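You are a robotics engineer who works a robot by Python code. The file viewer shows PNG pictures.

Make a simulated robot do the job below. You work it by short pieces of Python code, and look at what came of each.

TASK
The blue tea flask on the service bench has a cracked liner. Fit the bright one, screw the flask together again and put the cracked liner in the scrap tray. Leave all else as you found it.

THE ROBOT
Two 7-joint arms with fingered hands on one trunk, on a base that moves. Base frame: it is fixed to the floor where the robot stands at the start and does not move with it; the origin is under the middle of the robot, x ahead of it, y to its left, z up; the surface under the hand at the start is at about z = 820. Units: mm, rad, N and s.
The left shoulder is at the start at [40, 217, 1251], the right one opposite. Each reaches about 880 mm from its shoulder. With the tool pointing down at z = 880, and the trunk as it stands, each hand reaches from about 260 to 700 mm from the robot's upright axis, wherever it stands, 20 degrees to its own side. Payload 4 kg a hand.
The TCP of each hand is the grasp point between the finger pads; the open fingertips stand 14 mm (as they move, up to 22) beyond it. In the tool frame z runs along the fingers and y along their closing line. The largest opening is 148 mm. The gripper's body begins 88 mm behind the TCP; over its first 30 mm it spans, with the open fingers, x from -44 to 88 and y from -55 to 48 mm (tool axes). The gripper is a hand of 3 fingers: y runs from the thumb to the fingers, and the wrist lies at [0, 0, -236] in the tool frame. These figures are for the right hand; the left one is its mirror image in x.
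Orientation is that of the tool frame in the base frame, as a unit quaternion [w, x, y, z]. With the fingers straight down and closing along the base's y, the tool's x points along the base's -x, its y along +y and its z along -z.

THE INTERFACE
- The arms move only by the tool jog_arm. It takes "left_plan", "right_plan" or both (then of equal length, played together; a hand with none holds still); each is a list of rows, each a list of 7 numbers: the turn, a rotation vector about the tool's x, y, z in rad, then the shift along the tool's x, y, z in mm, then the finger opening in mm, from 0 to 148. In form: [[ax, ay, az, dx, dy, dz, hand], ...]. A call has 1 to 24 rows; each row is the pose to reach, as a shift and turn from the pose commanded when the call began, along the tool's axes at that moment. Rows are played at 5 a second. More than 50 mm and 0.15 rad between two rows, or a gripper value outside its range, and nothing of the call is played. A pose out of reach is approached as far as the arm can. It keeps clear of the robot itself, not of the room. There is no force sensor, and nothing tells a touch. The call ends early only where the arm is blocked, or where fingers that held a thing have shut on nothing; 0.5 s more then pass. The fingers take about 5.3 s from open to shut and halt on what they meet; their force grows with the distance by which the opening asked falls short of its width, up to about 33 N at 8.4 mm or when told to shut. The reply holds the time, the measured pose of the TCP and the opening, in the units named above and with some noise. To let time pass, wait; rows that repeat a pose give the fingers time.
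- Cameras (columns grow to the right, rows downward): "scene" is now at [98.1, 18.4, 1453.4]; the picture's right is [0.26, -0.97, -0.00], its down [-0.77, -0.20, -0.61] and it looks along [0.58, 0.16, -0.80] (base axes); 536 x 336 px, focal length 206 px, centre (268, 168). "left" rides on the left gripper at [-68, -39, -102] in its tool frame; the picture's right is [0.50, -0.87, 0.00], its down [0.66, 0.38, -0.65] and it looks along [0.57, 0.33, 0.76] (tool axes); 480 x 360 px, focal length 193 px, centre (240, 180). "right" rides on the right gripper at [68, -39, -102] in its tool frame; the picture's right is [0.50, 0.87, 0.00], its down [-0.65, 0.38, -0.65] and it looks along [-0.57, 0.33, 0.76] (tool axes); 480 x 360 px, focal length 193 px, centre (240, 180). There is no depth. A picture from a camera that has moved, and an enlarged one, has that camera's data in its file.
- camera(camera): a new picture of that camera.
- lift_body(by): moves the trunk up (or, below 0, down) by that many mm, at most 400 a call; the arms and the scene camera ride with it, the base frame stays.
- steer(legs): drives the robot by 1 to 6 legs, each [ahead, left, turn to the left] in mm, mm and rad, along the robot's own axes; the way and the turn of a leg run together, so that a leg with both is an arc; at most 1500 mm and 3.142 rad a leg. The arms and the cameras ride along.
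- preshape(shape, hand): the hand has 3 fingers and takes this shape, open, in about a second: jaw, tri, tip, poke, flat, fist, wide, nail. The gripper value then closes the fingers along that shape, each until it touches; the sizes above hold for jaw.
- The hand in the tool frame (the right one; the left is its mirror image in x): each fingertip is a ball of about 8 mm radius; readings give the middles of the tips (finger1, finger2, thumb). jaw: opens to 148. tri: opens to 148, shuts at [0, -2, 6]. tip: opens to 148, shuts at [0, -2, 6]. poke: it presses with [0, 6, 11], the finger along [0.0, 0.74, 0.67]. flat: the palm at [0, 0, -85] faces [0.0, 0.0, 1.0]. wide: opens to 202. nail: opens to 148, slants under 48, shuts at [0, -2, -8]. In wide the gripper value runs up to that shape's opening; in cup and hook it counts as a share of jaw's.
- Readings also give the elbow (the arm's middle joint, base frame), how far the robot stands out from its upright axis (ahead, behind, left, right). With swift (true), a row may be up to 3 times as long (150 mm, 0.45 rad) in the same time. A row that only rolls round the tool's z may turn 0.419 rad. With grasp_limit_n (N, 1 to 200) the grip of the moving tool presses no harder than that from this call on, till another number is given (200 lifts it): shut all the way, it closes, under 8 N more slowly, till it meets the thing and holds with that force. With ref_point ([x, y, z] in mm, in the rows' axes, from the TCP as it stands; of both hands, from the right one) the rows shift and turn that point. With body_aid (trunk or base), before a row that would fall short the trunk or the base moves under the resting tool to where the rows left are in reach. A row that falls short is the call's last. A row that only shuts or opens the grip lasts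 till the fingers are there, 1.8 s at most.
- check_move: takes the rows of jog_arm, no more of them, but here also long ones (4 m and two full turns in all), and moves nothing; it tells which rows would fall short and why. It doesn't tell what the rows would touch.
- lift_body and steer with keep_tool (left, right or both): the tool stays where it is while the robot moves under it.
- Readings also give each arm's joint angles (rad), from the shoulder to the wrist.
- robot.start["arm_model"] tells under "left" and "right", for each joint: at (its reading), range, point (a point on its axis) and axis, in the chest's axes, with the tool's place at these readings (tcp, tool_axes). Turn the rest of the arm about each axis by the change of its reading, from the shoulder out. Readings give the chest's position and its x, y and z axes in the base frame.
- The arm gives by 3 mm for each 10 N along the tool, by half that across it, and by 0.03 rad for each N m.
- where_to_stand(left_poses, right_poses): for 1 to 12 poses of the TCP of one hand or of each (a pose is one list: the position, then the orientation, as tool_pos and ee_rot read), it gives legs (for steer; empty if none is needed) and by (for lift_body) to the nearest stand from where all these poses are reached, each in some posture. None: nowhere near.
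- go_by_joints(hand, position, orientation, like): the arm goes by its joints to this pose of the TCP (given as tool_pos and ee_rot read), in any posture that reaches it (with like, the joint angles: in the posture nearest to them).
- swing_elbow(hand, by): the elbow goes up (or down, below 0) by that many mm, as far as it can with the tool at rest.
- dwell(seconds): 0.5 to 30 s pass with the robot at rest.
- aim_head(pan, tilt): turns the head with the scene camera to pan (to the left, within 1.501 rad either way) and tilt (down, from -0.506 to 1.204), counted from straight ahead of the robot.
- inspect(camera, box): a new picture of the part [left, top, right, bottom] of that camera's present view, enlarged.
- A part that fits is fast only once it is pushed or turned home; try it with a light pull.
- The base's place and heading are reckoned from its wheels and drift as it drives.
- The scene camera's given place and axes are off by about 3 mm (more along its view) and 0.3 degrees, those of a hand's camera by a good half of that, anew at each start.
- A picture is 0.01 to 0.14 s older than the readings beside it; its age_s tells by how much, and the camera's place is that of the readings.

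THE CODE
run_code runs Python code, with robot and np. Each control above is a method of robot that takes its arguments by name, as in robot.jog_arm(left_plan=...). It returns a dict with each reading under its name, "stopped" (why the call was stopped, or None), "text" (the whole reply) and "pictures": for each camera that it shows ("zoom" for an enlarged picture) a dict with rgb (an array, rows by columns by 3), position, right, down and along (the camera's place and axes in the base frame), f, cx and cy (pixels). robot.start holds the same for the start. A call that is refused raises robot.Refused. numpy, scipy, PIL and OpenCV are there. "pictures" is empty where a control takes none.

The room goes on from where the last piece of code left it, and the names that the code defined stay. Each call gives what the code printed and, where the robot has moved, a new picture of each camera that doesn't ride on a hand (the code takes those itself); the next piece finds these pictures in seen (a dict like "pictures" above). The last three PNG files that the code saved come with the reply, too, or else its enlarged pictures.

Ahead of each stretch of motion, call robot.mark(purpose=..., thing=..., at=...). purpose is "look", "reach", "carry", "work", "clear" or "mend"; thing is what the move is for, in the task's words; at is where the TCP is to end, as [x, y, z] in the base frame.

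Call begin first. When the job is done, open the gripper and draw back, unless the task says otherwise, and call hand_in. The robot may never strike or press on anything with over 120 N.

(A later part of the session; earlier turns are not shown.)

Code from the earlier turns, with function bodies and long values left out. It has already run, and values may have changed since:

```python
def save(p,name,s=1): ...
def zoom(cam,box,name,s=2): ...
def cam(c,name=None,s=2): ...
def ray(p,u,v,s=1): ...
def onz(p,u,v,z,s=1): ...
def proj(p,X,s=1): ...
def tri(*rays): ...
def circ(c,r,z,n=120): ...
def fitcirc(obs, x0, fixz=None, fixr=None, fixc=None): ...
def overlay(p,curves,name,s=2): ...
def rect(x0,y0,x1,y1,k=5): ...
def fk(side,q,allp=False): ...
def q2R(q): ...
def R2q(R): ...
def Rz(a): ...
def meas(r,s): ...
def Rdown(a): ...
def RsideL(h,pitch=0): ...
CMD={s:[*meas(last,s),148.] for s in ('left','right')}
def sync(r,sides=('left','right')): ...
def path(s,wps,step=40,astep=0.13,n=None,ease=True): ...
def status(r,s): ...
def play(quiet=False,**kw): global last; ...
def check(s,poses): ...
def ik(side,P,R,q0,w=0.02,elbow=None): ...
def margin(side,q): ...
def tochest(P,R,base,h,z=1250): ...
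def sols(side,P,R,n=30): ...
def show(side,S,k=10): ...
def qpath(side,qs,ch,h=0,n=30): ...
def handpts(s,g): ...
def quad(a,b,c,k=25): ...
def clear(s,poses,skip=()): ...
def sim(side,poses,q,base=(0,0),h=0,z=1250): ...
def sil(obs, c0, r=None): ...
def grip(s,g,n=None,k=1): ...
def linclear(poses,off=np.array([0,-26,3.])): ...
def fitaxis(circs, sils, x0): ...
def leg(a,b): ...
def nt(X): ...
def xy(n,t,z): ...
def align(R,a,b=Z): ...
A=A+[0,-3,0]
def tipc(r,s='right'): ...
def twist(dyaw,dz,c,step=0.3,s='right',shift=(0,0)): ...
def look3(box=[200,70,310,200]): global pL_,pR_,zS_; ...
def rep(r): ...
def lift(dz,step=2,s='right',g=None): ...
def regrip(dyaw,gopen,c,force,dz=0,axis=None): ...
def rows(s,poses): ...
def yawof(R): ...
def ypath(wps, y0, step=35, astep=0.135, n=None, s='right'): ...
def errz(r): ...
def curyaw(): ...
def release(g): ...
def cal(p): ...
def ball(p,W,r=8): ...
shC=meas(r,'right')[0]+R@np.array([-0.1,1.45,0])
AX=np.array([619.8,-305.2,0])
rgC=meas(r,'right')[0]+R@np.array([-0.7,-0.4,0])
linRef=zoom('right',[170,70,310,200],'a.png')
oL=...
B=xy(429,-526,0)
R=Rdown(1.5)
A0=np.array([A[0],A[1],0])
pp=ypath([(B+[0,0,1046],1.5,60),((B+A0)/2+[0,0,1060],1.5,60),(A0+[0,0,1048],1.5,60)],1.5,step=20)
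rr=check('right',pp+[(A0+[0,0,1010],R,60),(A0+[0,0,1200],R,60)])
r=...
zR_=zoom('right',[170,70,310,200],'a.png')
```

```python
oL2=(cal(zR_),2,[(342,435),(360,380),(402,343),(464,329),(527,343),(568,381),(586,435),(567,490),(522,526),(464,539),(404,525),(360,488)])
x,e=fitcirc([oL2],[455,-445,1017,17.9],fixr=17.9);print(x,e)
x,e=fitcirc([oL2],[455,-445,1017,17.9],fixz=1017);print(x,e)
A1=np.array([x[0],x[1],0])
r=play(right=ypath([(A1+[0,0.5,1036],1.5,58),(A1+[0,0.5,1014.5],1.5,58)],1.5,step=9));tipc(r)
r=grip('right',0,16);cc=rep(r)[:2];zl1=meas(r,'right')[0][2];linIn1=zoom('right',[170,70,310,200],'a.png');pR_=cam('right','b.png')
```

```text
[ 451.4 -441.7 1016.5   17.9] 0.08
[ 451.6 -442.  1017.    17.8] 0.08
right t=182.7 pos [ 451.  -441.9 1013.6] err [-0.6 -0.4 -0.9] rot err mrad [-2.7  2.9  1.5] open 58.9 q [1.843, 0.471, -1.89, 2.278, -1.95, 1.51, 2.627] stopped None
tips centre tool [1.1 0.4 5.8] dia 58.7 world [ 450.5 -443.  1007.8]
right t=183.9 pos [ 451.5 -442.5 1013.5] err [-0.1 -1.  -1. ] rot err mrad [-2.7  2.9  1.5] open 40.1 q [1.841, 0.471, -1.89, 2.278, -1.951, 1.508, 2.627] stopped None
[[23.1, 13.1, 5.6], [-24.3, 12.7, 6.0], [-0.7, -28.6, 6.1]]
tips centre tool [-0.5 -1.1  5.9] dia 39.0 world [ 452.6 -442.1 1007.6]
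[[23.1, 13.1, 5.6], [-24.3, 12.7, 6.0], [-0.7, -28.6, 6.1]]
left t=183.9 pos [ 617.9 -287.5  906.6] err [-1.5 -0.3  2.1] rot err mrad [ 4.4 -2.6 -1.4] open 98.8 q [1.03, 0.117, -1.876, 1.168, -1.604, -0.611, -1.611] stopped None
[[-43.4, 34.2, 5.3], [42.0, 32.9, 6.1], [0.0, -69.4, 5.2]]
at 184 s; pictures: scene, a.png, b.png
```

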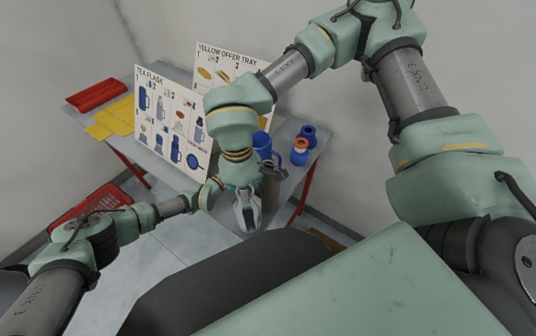

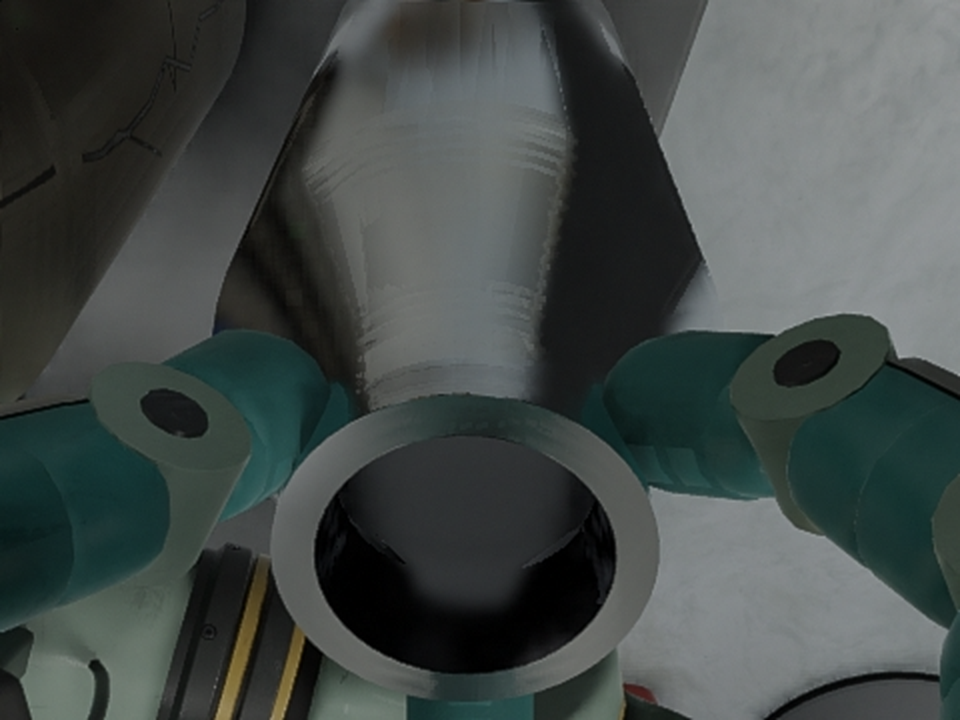

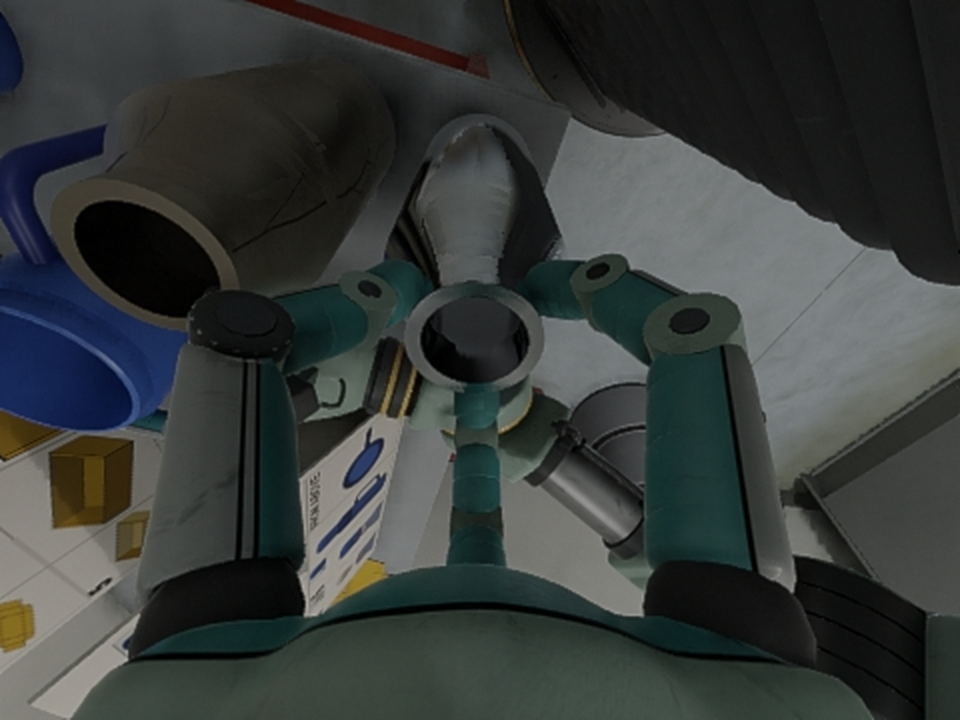

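```python
robot.mark(purpose='carry',thing='bright liner',at=(AX+[0,0,1021]).tolist())
AXl=np.array([618.5,-305.2,0])
pp=ypath([(A1+[0,0,1100],1.5),(A1+[0,3,1200],1.5),(xy(375,-490,1236),1.5),(xy(480,-438,1230),1.5),(AXl+[0,0,1205],1.5),(AXl+[0,0,1182],1.5)],1.5,step=24)
rr=check('right',pp)
if 'every row' in rr['text']: r=play(right=pp);rep(r)
zR_=zoom('right',[190,25,290,110],'a.png');zL_=zoom('left',[40,0,300,130],'b.png');zS_=zoom('scene',[225,85,290,165],'c.png')
```

```text
19 rows: every row is in reach
right fingertips at the last pose, as now bent (base frame): [[604.0, -327.0, 1176.0], [608.0, -280.0, 1176.0], [647.0, -307.0, 1176.0]]
right t=188.4 pos [ 620.  -304.1 1180.2] err [ 1.5  1.1 -1.8] rot err mrad [-2.7  2.9  1.5] open 40.1 q [2.126, 0.557, -1.96, 1.464, -1.707, 1.885, 1.517] stopped None
tips centre tool [-0.3 -0.7  6. ] dia 39.8 world [ 620.7 -303.8 1174.2]
[[24.1, 12.7, 6.1], [-24.1, 13.9, 5.8], [-0.7, -28.6, 6.1]]
left t=188.4 pos [ 618.1 -287.6  906.6] err [-1.3 -0.4  2.1] rot err mrad [ 1.4  0.1 -1.4] open 98.8 q [1.031, 0.119, -1.874, 1.173, -1.602, -0.609, -1.616] stopped None
[[-43.4, 34.2, 5.3], [42.0, 32.9, 6.1], [0.0, -69.4, 5.2]]
at 188 s; pictures: scene, a.png, b.png, c.png
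```

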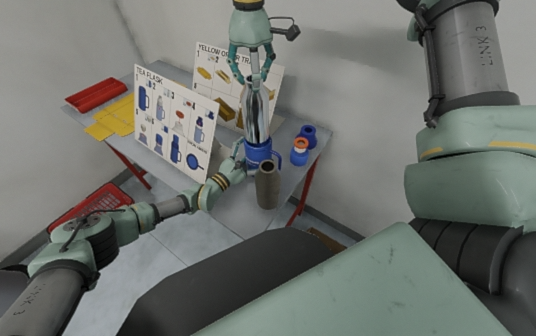

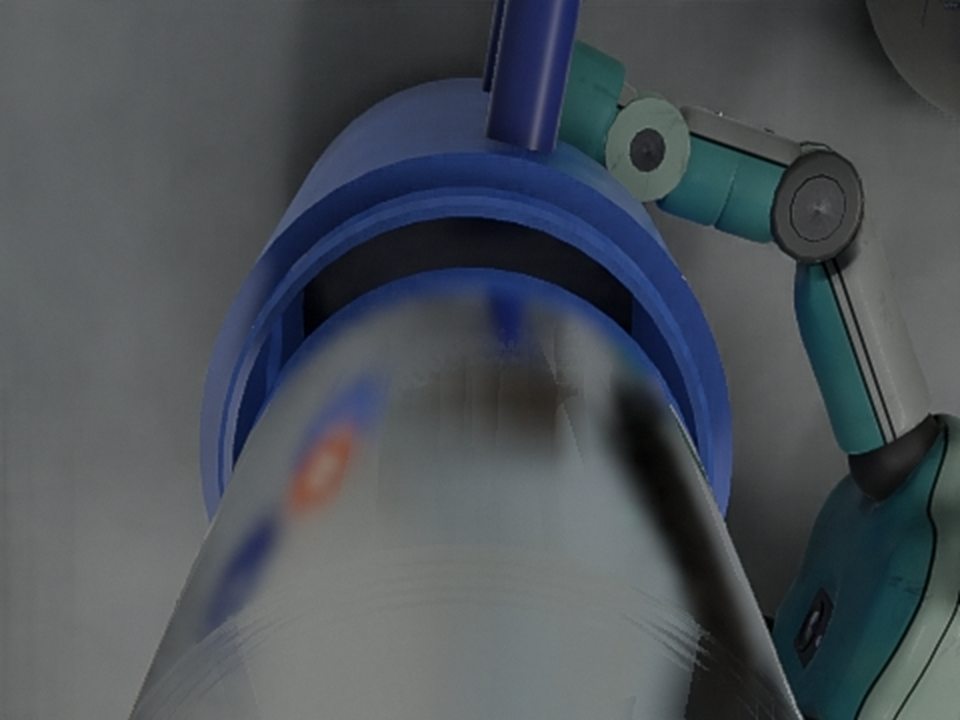

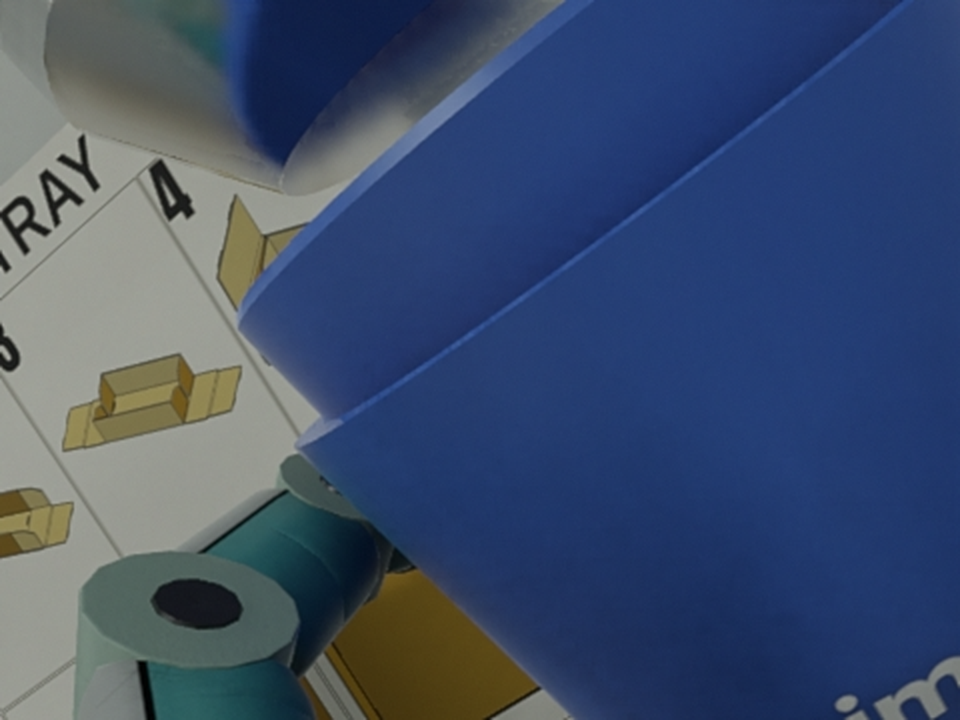

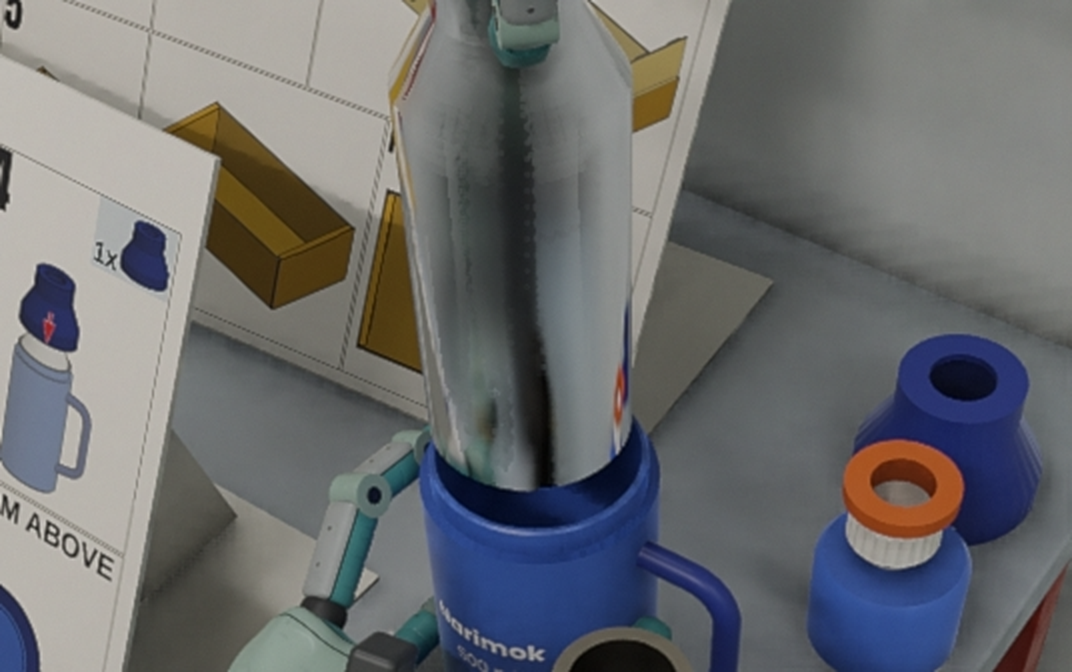

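```python
zc=cal(zR_)
a,e=fitcirc([(zc,2,[(234,450),(262,345),(303,288),(380,235),(470,216),(560,236),(633,290),(680,360),(699,440)])],[620,-305,981,39.5],fixz=980);print('rim',a,e)
b,e=fitcirc([(zc,2,[(270,390),(305,340),(360,295),(420,272),(470,267),(540,279),(600,310),(650,365)])],[620,-305,999,37],fixz=999);print('liner',b,e)
a2,e=fitcirc([(zS_,2,[(437,470),(460,503),(500,522),(540,527),(590,517),(625,493),(643,455)])],[622,-309,981,39.5],fixz=981);print('rim S',a2,e)
b2,e=fitcirc([(zS_,2,[(436,448),(460,473),(500,488),(535,490),(580,481),(615,458),(631,430)])],[622,-309,999,37],fixz=999);print('liner S',b2,e)
```

```text
rim [ 619.3 -304.6  980.    39.9] 0.13
liner [ 618.6 -303.8  999.    36.8] 0.08
rim S [ 624.3 -310.4  981.    39.7] 0.11
liner S [ 622.3 -308.9  999.    38.2] 0.14
at 188 s; pictures: none, as the robot has not moved
```

```python
AXl=np.array([619.2,-305.8,0])
r=play(right=[(AXl+[0,0,z],R,0) for z in (1177,1169,1160,1150,1138)]);rep(r)
if errz(r)<2.8:
    AXl2=np.array([618.7,-305.2,0])
    r=play(right=ypath([(AXl2+[0,0,1034],1.5)],1.5,step=17)+[(AXl2+[0,0,z],R,0) for z in (1027,1022,1018.5)]);rep(r)
zR_=zoom('right',[170,70,310,200],'a.png');zL_=zoom('left',[60,0,230,130],'b.png');zS_=zoom('scene',[238,110,278,160],'c.png')
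```

```text
right t=189.9 pos [ 618.7 -306.1 1136.8] err [-0.5 -0.3 -1.2] rot err mrad [-2.7  2.9  0.1] open 40.1 q [2.047, 0.586, -1.95, 1.538, -1.738, 1.798, 1.606] stopped None
tips centre tool [-0.3 -0.7  6. ] dia 39.8 world [ 619.4 -305.8 1130.8]
[[24.1, 12.7, 6.1], [-24.1, 13.9, 5.8], [-0.7, -28.6, 6.1]]
left t=189.9 pos [ 618.2 -287.6  906.6] err [-1.2 -0.4  2.1] rot err mrad [ 1.4  0.1 -1.4] open 98.8 q [1.031, 0.119, -1.874, 1.173, -1.602, -0.609, -1.616] stopped None
[[-43.4, 34.2, 5.3], [42.0, 32.9, 6.1], [0.0, -69.4, 5.2]]
right t=192.1 pos [ 620.4 -303.8 1020.8] err [1.7 1.4 2.3] rot err mrad [0.1 2.8 1.5] open 40.1 q [1.826, 0.614, -1.953, 1.609, -1.841, 1.59, 1.77] stopped None
tips centre tool [-0.8 -1.2  6.1] dia 38.7 world [ 621.7 -303.1 1014.7]
[[22.6, 12.9, 6.2], [-23.9, 13.5, 6.1], [-0.7, -28.6, 6.1]]
left t=192.1 pos [ 618.1 -287.5  906.5] err [-1.3 -0.3  2. ] rot err mrad [ 1.5 -1.3 -4.3] open 98.8 q [1.03, 0.119, -1.874, 1.173, -1.602, -0.609, -1.616] stopped None
[[-43.4, 34.2, 5.3], [42.0, 32.9, 6.1], [0.0, -69.4, 5.2]]
at 192 s; pictures: scene, a.png, b.png, c.png
```

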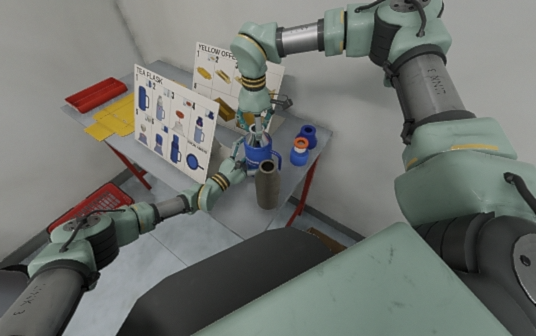

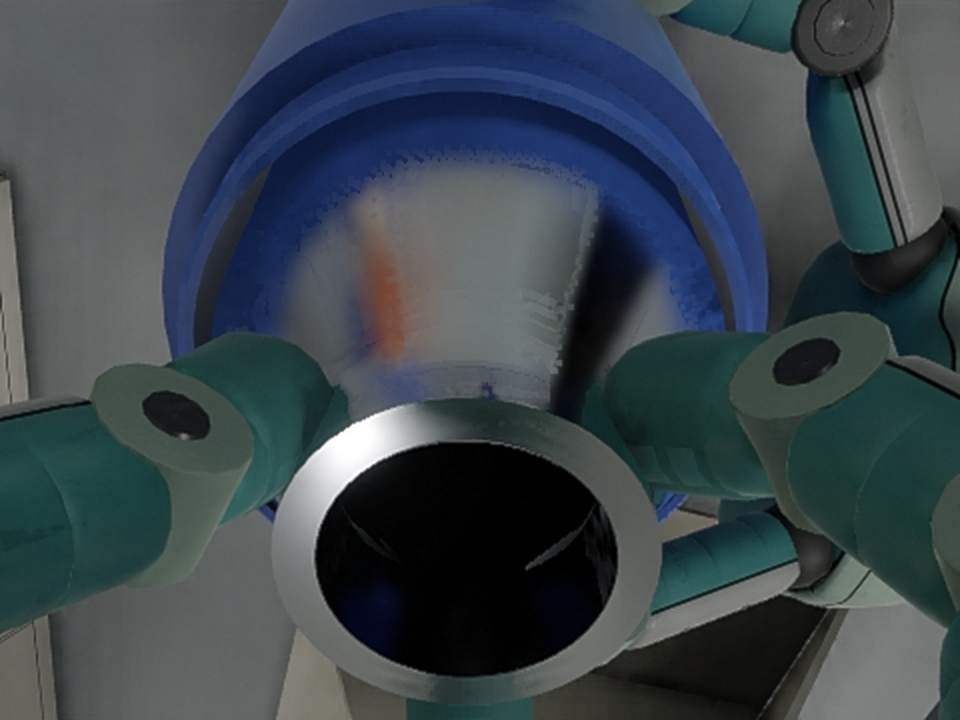

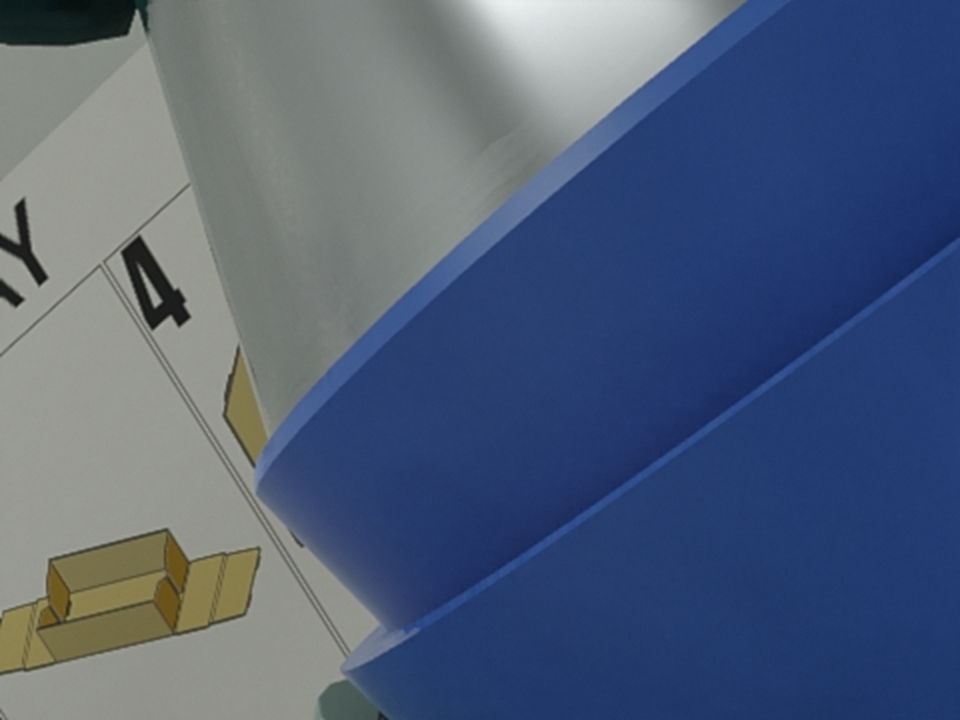

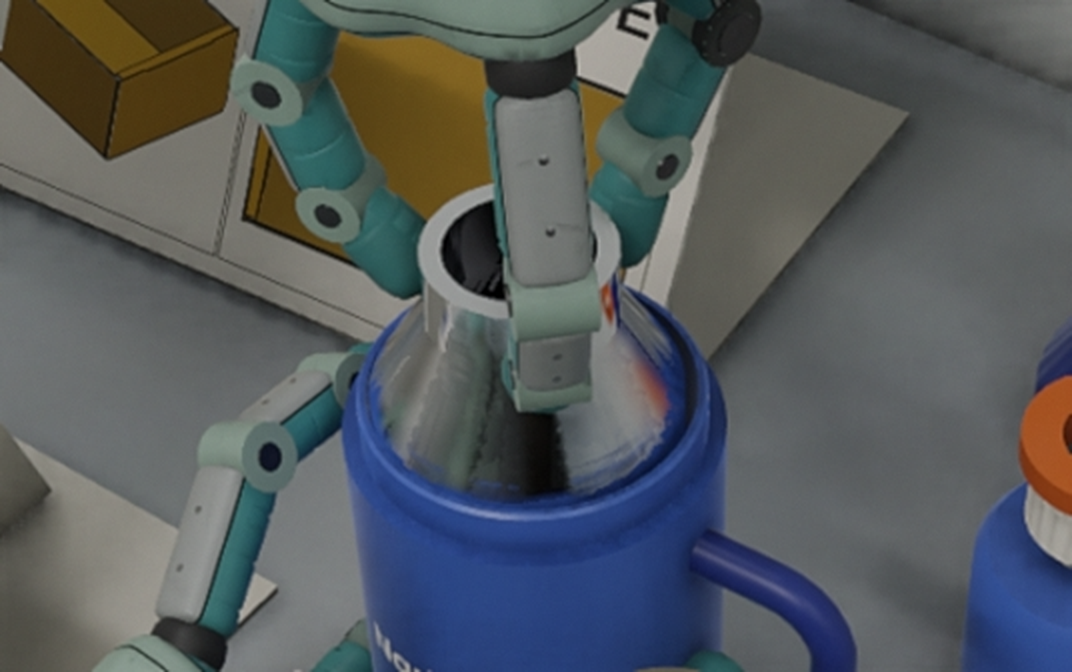

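```python
robot.mark(purpose='clear',thing='bright liner',at=(AX+[0,0,1053]).tolist())
release(58)
r=play(right=ypath([(AX+[0,0,1053],1.5,62)],1.5,step=14));lin2=zoom('right',[170,70,310,200],'a.png')
R=Rdown(1.5);Prg=np.array([rgC[0],rgC[1],0])
robot.mark(purpose='reach',thing='seal ring',at=(Prg+[0,0,917]).tolist())
pp=ypath([(xy(570,-458,1070),1.5,62),(Prg+[0,0,1020],1.5,62),(Prg+[0,0,940],1.5,62)],1.5,step=30)
r=play(right=pp);rep(r)
zR_=zoom('right',[170,70,310,200],'b.png');lin2S=zoom('scene',[238,110,278,160],'c.png')
```

```text
opened 58.0 [[31.4, 18.7, 6.7], [-32.0, 17.8, 5.4], [0.2, -37.3, 6.0]]
right t=194.5 pos [ 622.  -306.  1052.8] err [ 2.2 -0.8 -0.2] rot err mrad [-2.7  2.9  1.5] open 61.5 q [1.899, 0.613, -1.97, 1.602, -1.794, 1.627, 1.73] stopped None
right t=197.0 pos [ 765.7 -380.3  938.6] err [ 3.  -0.6 -1.4] rot err mrad [-2.7  2.9  1.5] open 61.5 q [1.717, 0.927, -2.049, 1.587, -1.895, 1.433, 1.52] stopped None
tips centre tool [0.1 0.2 6.3] dia 62.7 world [ 765.5 -380.4  932.3]
[[34.0, 20.1, 6.1], [-34.0, 19.9, 6.4], [-1.0, -39.2, 6.3]]
left t=197.0 pos [ 618.1 -287.7  906.5] err [-1.3 -0.5  2. ] rot err mrad [ 1.5 -1.3 -1.5] open 98.8 q [1.03, 0.119, -1.876, 1.169, -1.606, -0.613, -1.609] stopped None
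[[-43.4, 34.2, 5.3], [42.0, 32.9, 6.1], [0.0, -69.4, 5.2]]
at 197 s; pictures: scene, a.png, b.png, c.png
```

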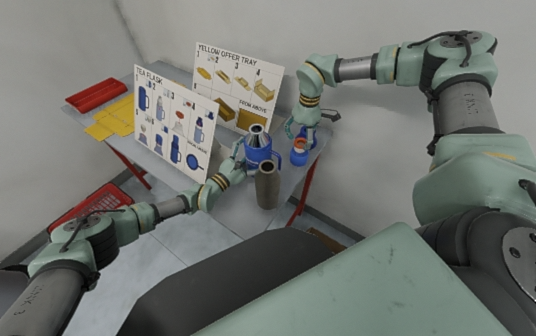

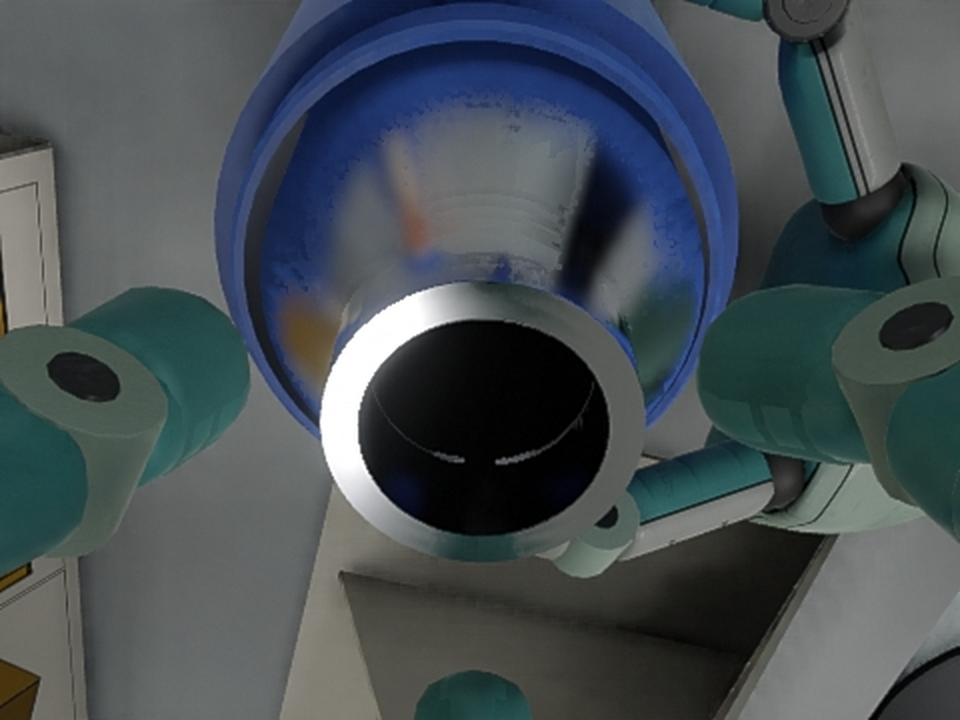

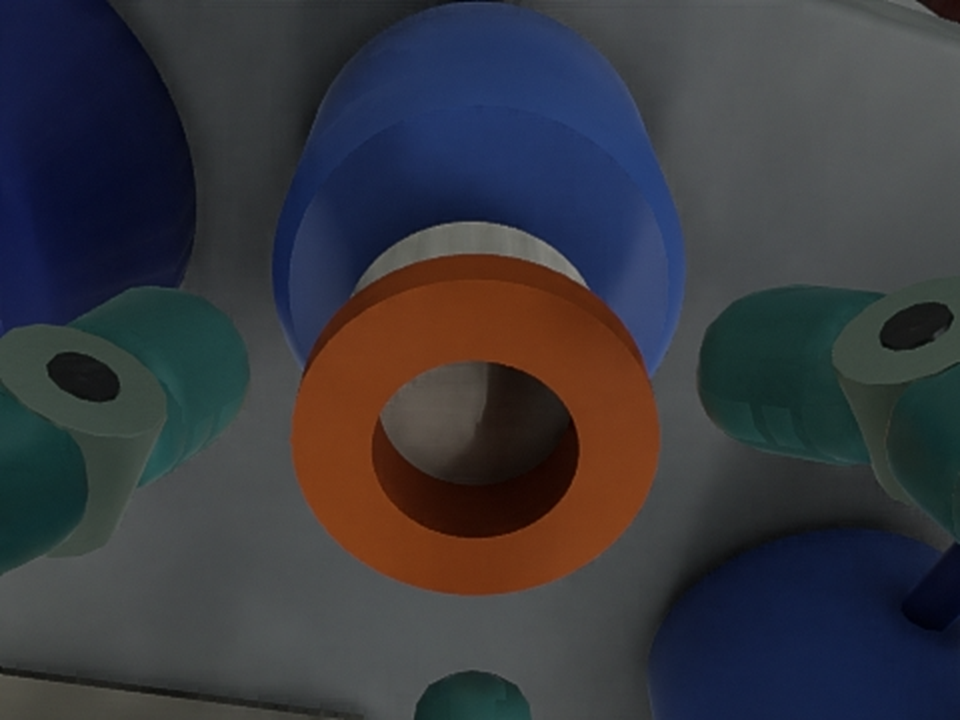

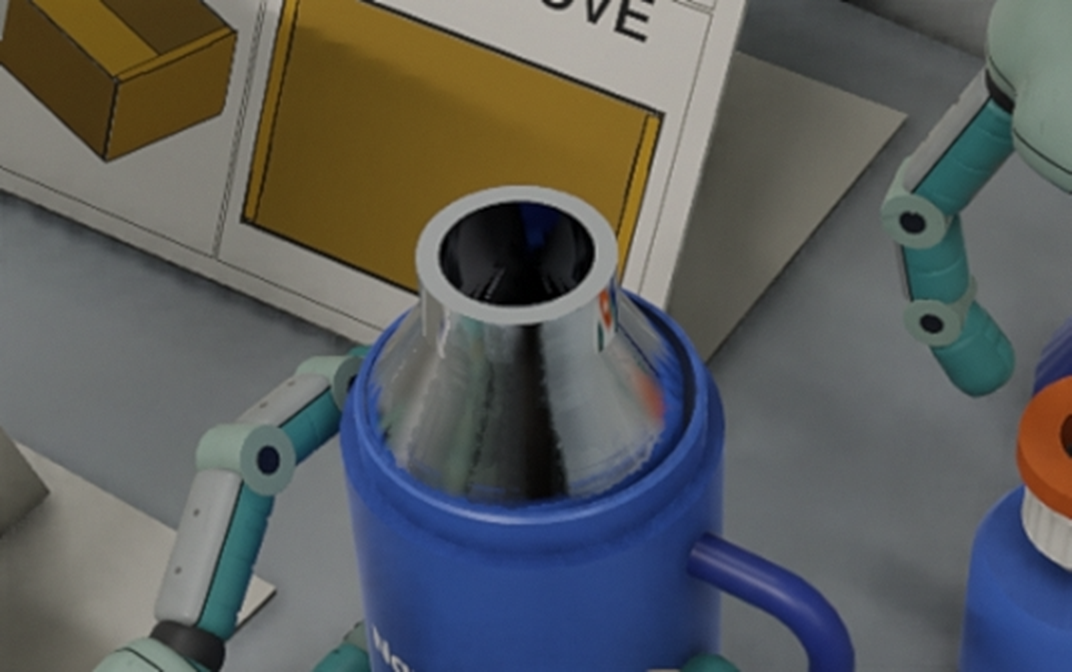

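```python
m,e=fitcirc([(cal(lin2),2,[(358,427),(376,372),(420,335),(484,320),(548,335),(592,374),(610,428),(590,485),(545,522),(482,536),(420,521),(376,483)])],[620,-305,1024,17.5],fixz=1024.5);print('mouth',m,e)
x,e=fitcirc([(cal(zR_),2,[(292,437),(315,358),(385,298),(476,279),(567,299),(636,360),(661,437),(634,518),(562,576),(476,595),(388,574),(318,516)])],[763,-380,912,25],fixr=25.3);print('ring',x,e)
Prg=np.array([763.3,-379.8,0])
r=play(right=ypath([(Prg+[-1,0,917.7],1.5,62)],1.5,step=8));tipc(r)
r=grip('right',0,12);cc=rep(r)[:2];zr1=meas(r,'right')[0][2]
M=np.array([m[0]+0.3,m[1],0])-R@np.array([*cc,0])
robot.mark(purpose='carry',thing='seal ring',at=(M+[0,0,1037]).tolist())
p=CMD['right'][0]
pp=ypath([(p+[0,0,30],1.5),(p+[0,0,115],1.5),(xy(580,-462,1075),1.5),(M+[0,0,1064],1.5),(M+[0,0,1049],1.5)],1.5,step=24)
r=play(right=pp);rep(r)
zR_=zoom('right',[170,70,310,200],'a.png');zS_=zoom('scene',[238,105,278,155],'c.png');zlB=zoom('left',[325,10,415,120],'b.png')
```

```text
mouth [ 618.3 -304.6 1024.5   17.8] 0.07
ring [ 762.4 -378.2  916.4   25.3] 0.1
right t=198.5 pos [ 763.4 -379.6  915.9] err [ 1.1  0.2 -1.8] rot err mrad [-2.7  2.9  1.5] open 61.5 q [1.681, 0.911, -2.068, 1.571, -1.888, 1.37, 1.548] stopped None
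tips centre tool [0.1 0.2 6.3] dia 62.7 world [ 763.2 -379.7  909.6]
right t=199.9 pos [ 763.2 -381.8  917.5] err [ 0.9 -2.  -0.2] rot err mrad [-2.7  2.9  1.5] open 45.1 q [1.682, 0.913, -2.068, 1.573, -1.888, 1.372, 1.548] stopped None
[[26.2, 14.9, 4.9], [-26.1, 16.7, 5.9], [-0.4, -30.2, 6.3]]
tips centre tool [-0.5  0.2  5.7] dia 44.9 world [ 763.  -381.3  911.8]
[[26.2, 14.9, 4.9], [-26.1, 16.7, 5.9], [-0.4, -30.2, 6.3]]
left t=199.9 pos [ 618.2 -287.7  906.5] err [-1.2 -0.5  2. ] rot err mrad [ 1.5 -1.3 -4.3] open 98.8 q [1.03, 0.117, -1.878, 1.168, -1.606, -0.613, -1.607] stopped None
[[-41.3, 34.2, 6.2], [42.0, 32.9, 6.1], [0.0, -69.4, 5.2]]
right t=203.3 pos [ 619.6 -304.  1049.8] err [0.8 1.1 0.8] rot err mrad [-2.7  2.9  1.5] open 45.3 q [1.883, 0.609, -1.955, 1.6, -1.81, 1.634, 1.735] stopped None
tips centre tool [-0.6 -0.1  5.9] dia 44.1 world [ 619.8 -303.4 1043.9]
[[25.3, 15.1, 4.9], [-26.9, 14.4, 6.4], [-0.4, -30.2, 6.3]]
left t=203.3 pos [ 618.3 -287.8  906.6] err [-1.1 -0.6  2.1] rot err mrad [ 2.9 -1.3 -2.9] open 98.8 q [1.03, 0.117, -1.876, 1.169, -1.604, -0.611, -1.613] stopped None
[[-41.3, 34.2, 6.2], [42.0, 32.9, 6.1], [0.0, -69.4, 5.2]]
at 203 s; pictures: scene, a.png, c.png, b.png
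```

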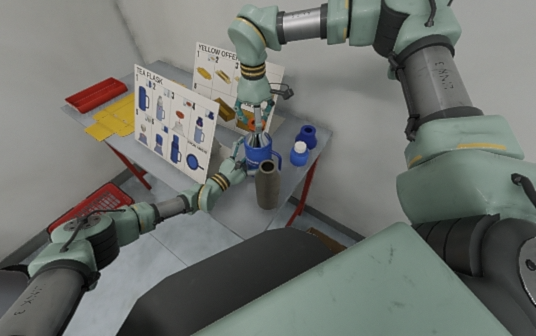

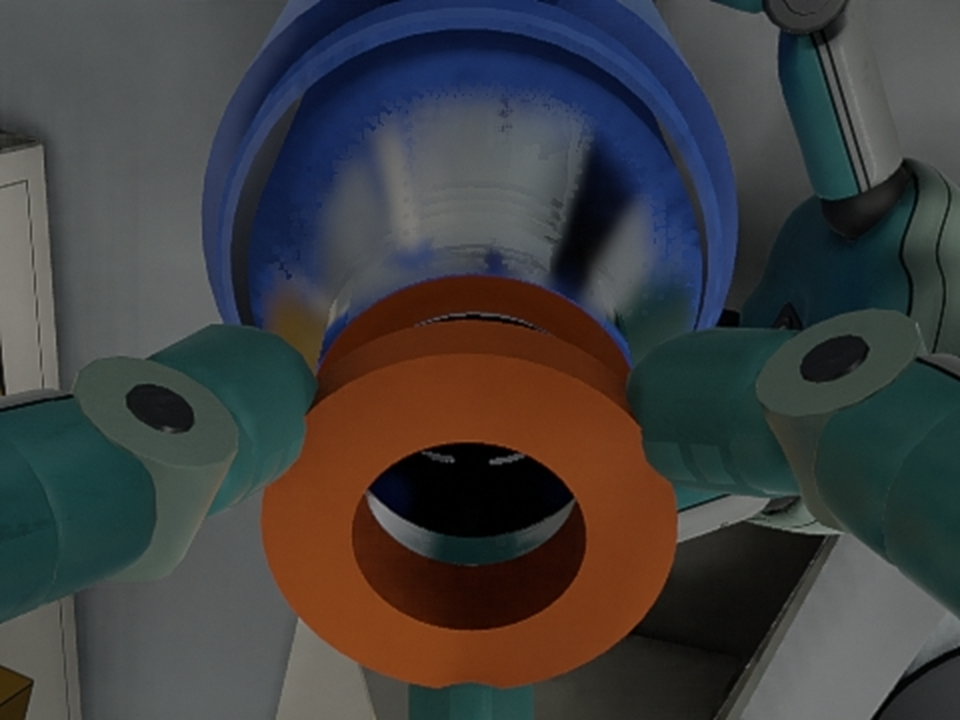

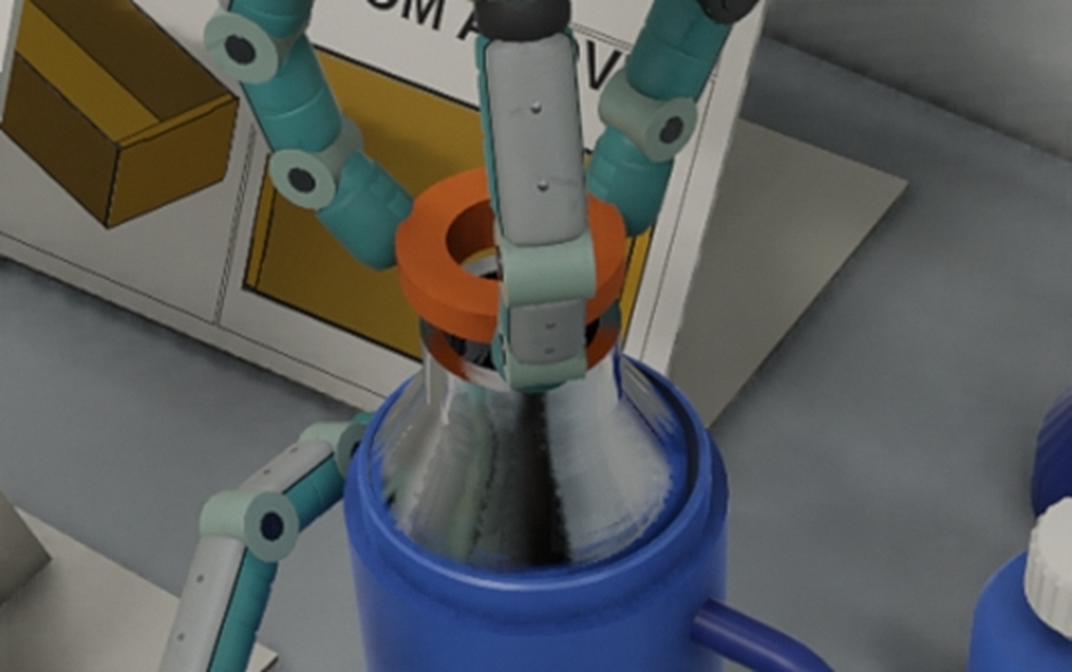

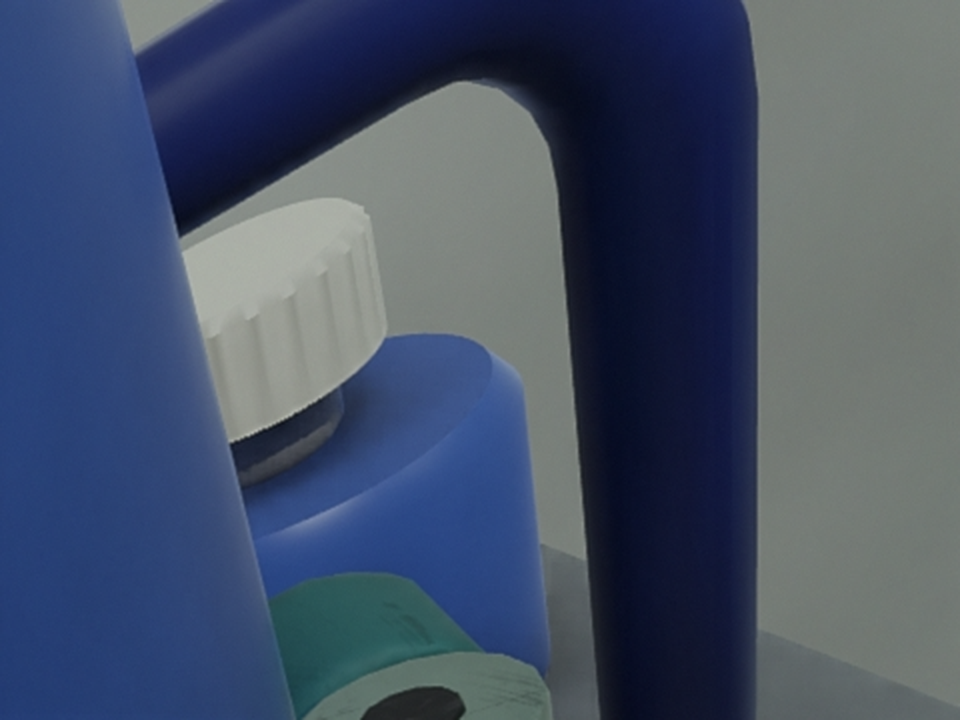

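```python
zc=cal(zR_)
x,e=fitcirc([(zc,2,[(261,517),(268,480),(340,392),(400,362),(470,353),(540,363),(610,397),(678,520),(645,610),(560,672),(380,670),(295,610)])],[620,-305,1045,25],fixr=25.3);print('ring',x,e)
m2,e=fitcirc([(zc,2,[(322,360),(360,310),(415,282),(475,274),(540,284),(595,315),(628,360)])],[620,-305,1024,23],fixz=1024.5,fixr=23);print('mouth',m2,e)
d=np.clip(m2[:2]-x[:2],-1.5,1.5);M2=M+[d[0],d[1],0];print(d)
robot.mark(purpose='work',thing='seal ring',at=(M2+[0,0,1035]).tolist())
r=play(right=[(M2+[0,0,z],R,0) for z in (1046,1042.5,1039,1036,1033.5)]);rep(r)
zR_=zoom('right',[170,70,310,200],'a.png');zS_=zoom('scene',[238,110,278,160],'c.png')
```

```text
ring [ 617.8 -303.  1047.3   25.3] 0.1
mouth [ 617.9 -304.5 1024.5   23. ] 0.13
[ 0.1 -1.5]
right t=204.9 pos [ 619.6 -306.8 1035.3] err [ 0.7 -0.2  1.8] rot err mrad [0.1 2.8 1.5] open 44.4 q [1.855, 0.616, -1.955, 1.618, -1.827, 1.607, 1.763] stopped None
tips centre tool [-0.6 -0.1  5.9] dia 44.1 world [ 619.8 -306.2 1029.4]
[[25.3, 15.1, 4.9], [-26.9, 14.4, 6.4], [-0.4, -30.2, 6.3]]
left t=204.9 pos [ 618.2 -287.7  906.5] err [-1.2 -0.5  2. ] rot err mrad [ 2.9 -1.3 -2.9] open 98.8 q [1.03, 0.117, -1.876, 1.168, -1.604, -0.611, -1.611] stopped None
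[[-41.3, 34.2, 6.2], [42.0, 32.9, 6.1], [0.0, -69.4, 5.2]]
at 205 s; pictures: scene, a.png, c.png
```

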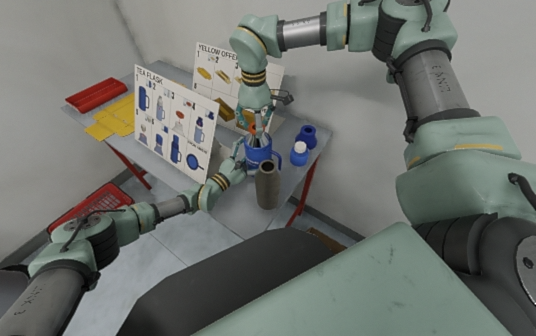

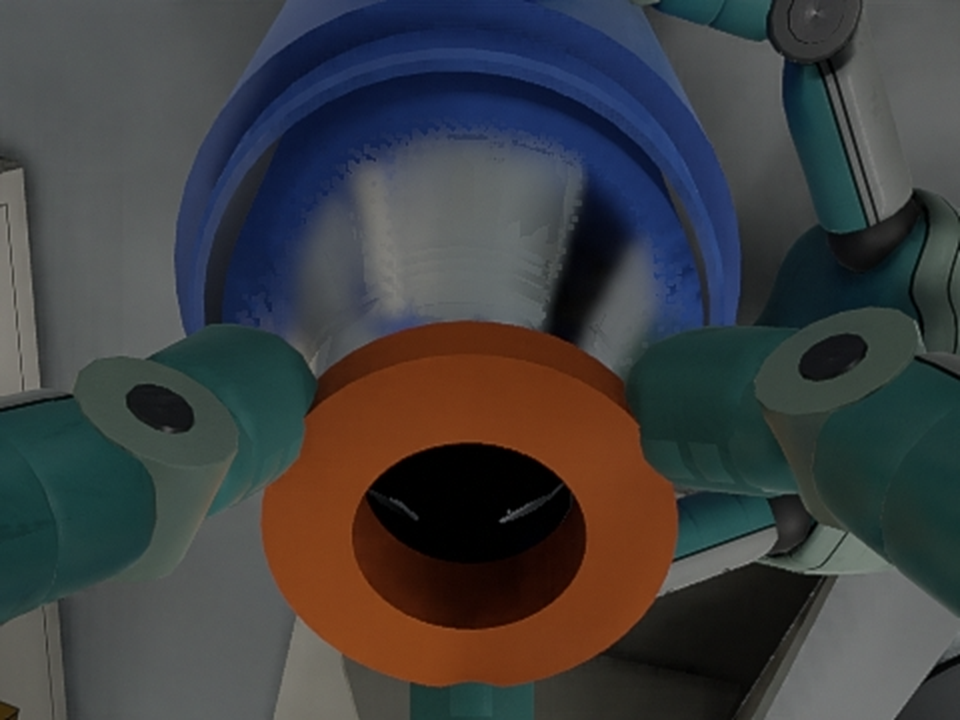

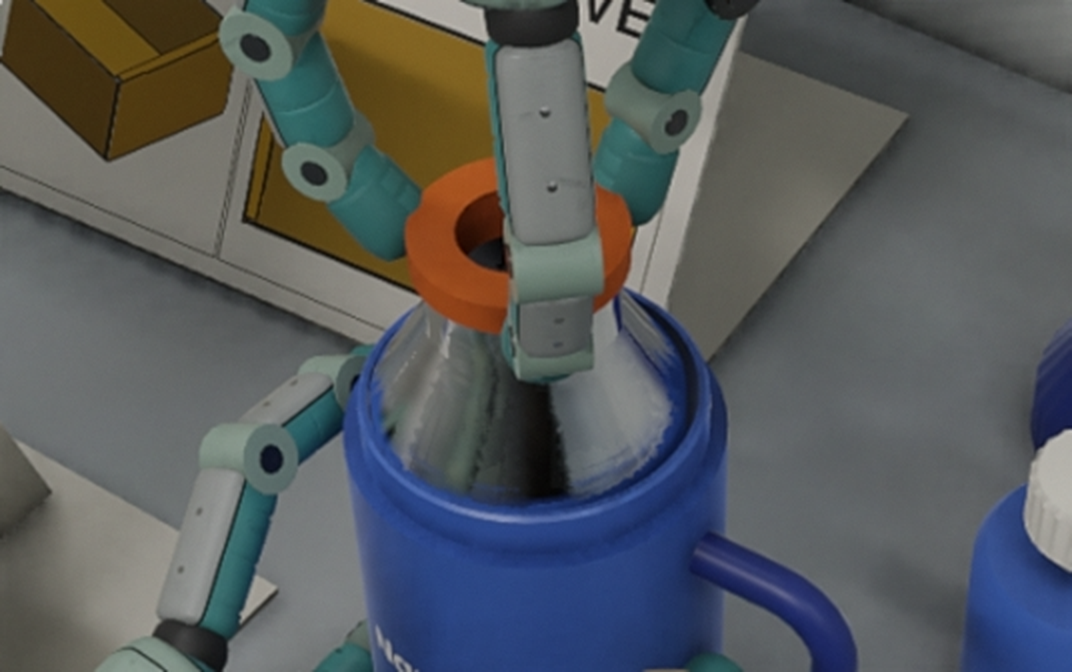

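```python
robot.mark(purpose='clear',thing='seal ring',at=(AX+[0,0,1065]).tolist())
release(64)
Psh2=np.array([shC[0]-0.7,shC[1],0])
robot.mark(purpose='reach',thing='flask shoulder',at=(Psh2+[0,0,883]).tolist())
pp=ypath([(M2+[0,0,1062],1.65,68),(xy(590,-450,1080),2.05,72),(xy(720,-497,1020),2.9,76),(Psh2+[0,0,915],3.6,76)],1.5,step=33)
rr=check('right',pp+[(Psh2+[0,0,880],Rdown(3.6),76)]);clear('right',pp+[(Psh2+[0,0,880],Rdown(3.6),76)],skip=('liner',))
if 'every row' in rr['text']: r=play(right=pp);rep(r)
zR_=zoom('right',[170,70,310,200],'a.png');zS_=zoom('scene',[238,110,278,160],'c.png')
```

```text
opened 63.5 [[34.4, 20.9, 5.7], [-33.6, 20.0, 6.3], [0.5, -40.0, 5.5]]
17 rows: every row is in reach
right fingertips at the last pose, as now bent (base frame): [[900.0, -342.0, 874.0], [839.0, -372.0, 874.0], [843.0, -304.0, 874.0]]
clear {'card1': 56, 'card2': 76, 'table': 40, 'flask': 32}
right t=210.6 pos [ 863.5 -338.9  915.4] err [3.1 0.7 0.4] rot err mrad [-2.9  3.4 -0.5] open 76.1 q [1.621, 0.778, -2.091, 1.002, -1.665, 1.405, -1.035] stopped None
tips centre tool [-0.8 -0.1  6.1] dia 75.2 world [ 862.7 -339.1  909.3]
[[38.4, 23.2, 5.9], [-40.1, 22.9, 6.3], [-0.6, -45.7, 6.1]]
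left t=210.6 pos [ 618.1 -287.6  906.5] err [-1.3 -0.4  2. ] rot err mrad [ 0.   0.  -2.8] open 98.8 q [1.03, 0.119, -1.876, 1.171, -1.604, -0.613, -1.611] stopped None
[[-41.3, 34.2, 6.2], [42.0, 32.9, 6.1], [0.0, -69.4, 5.2]]
at 211 s; pictures: scene, a.png, c.png
```

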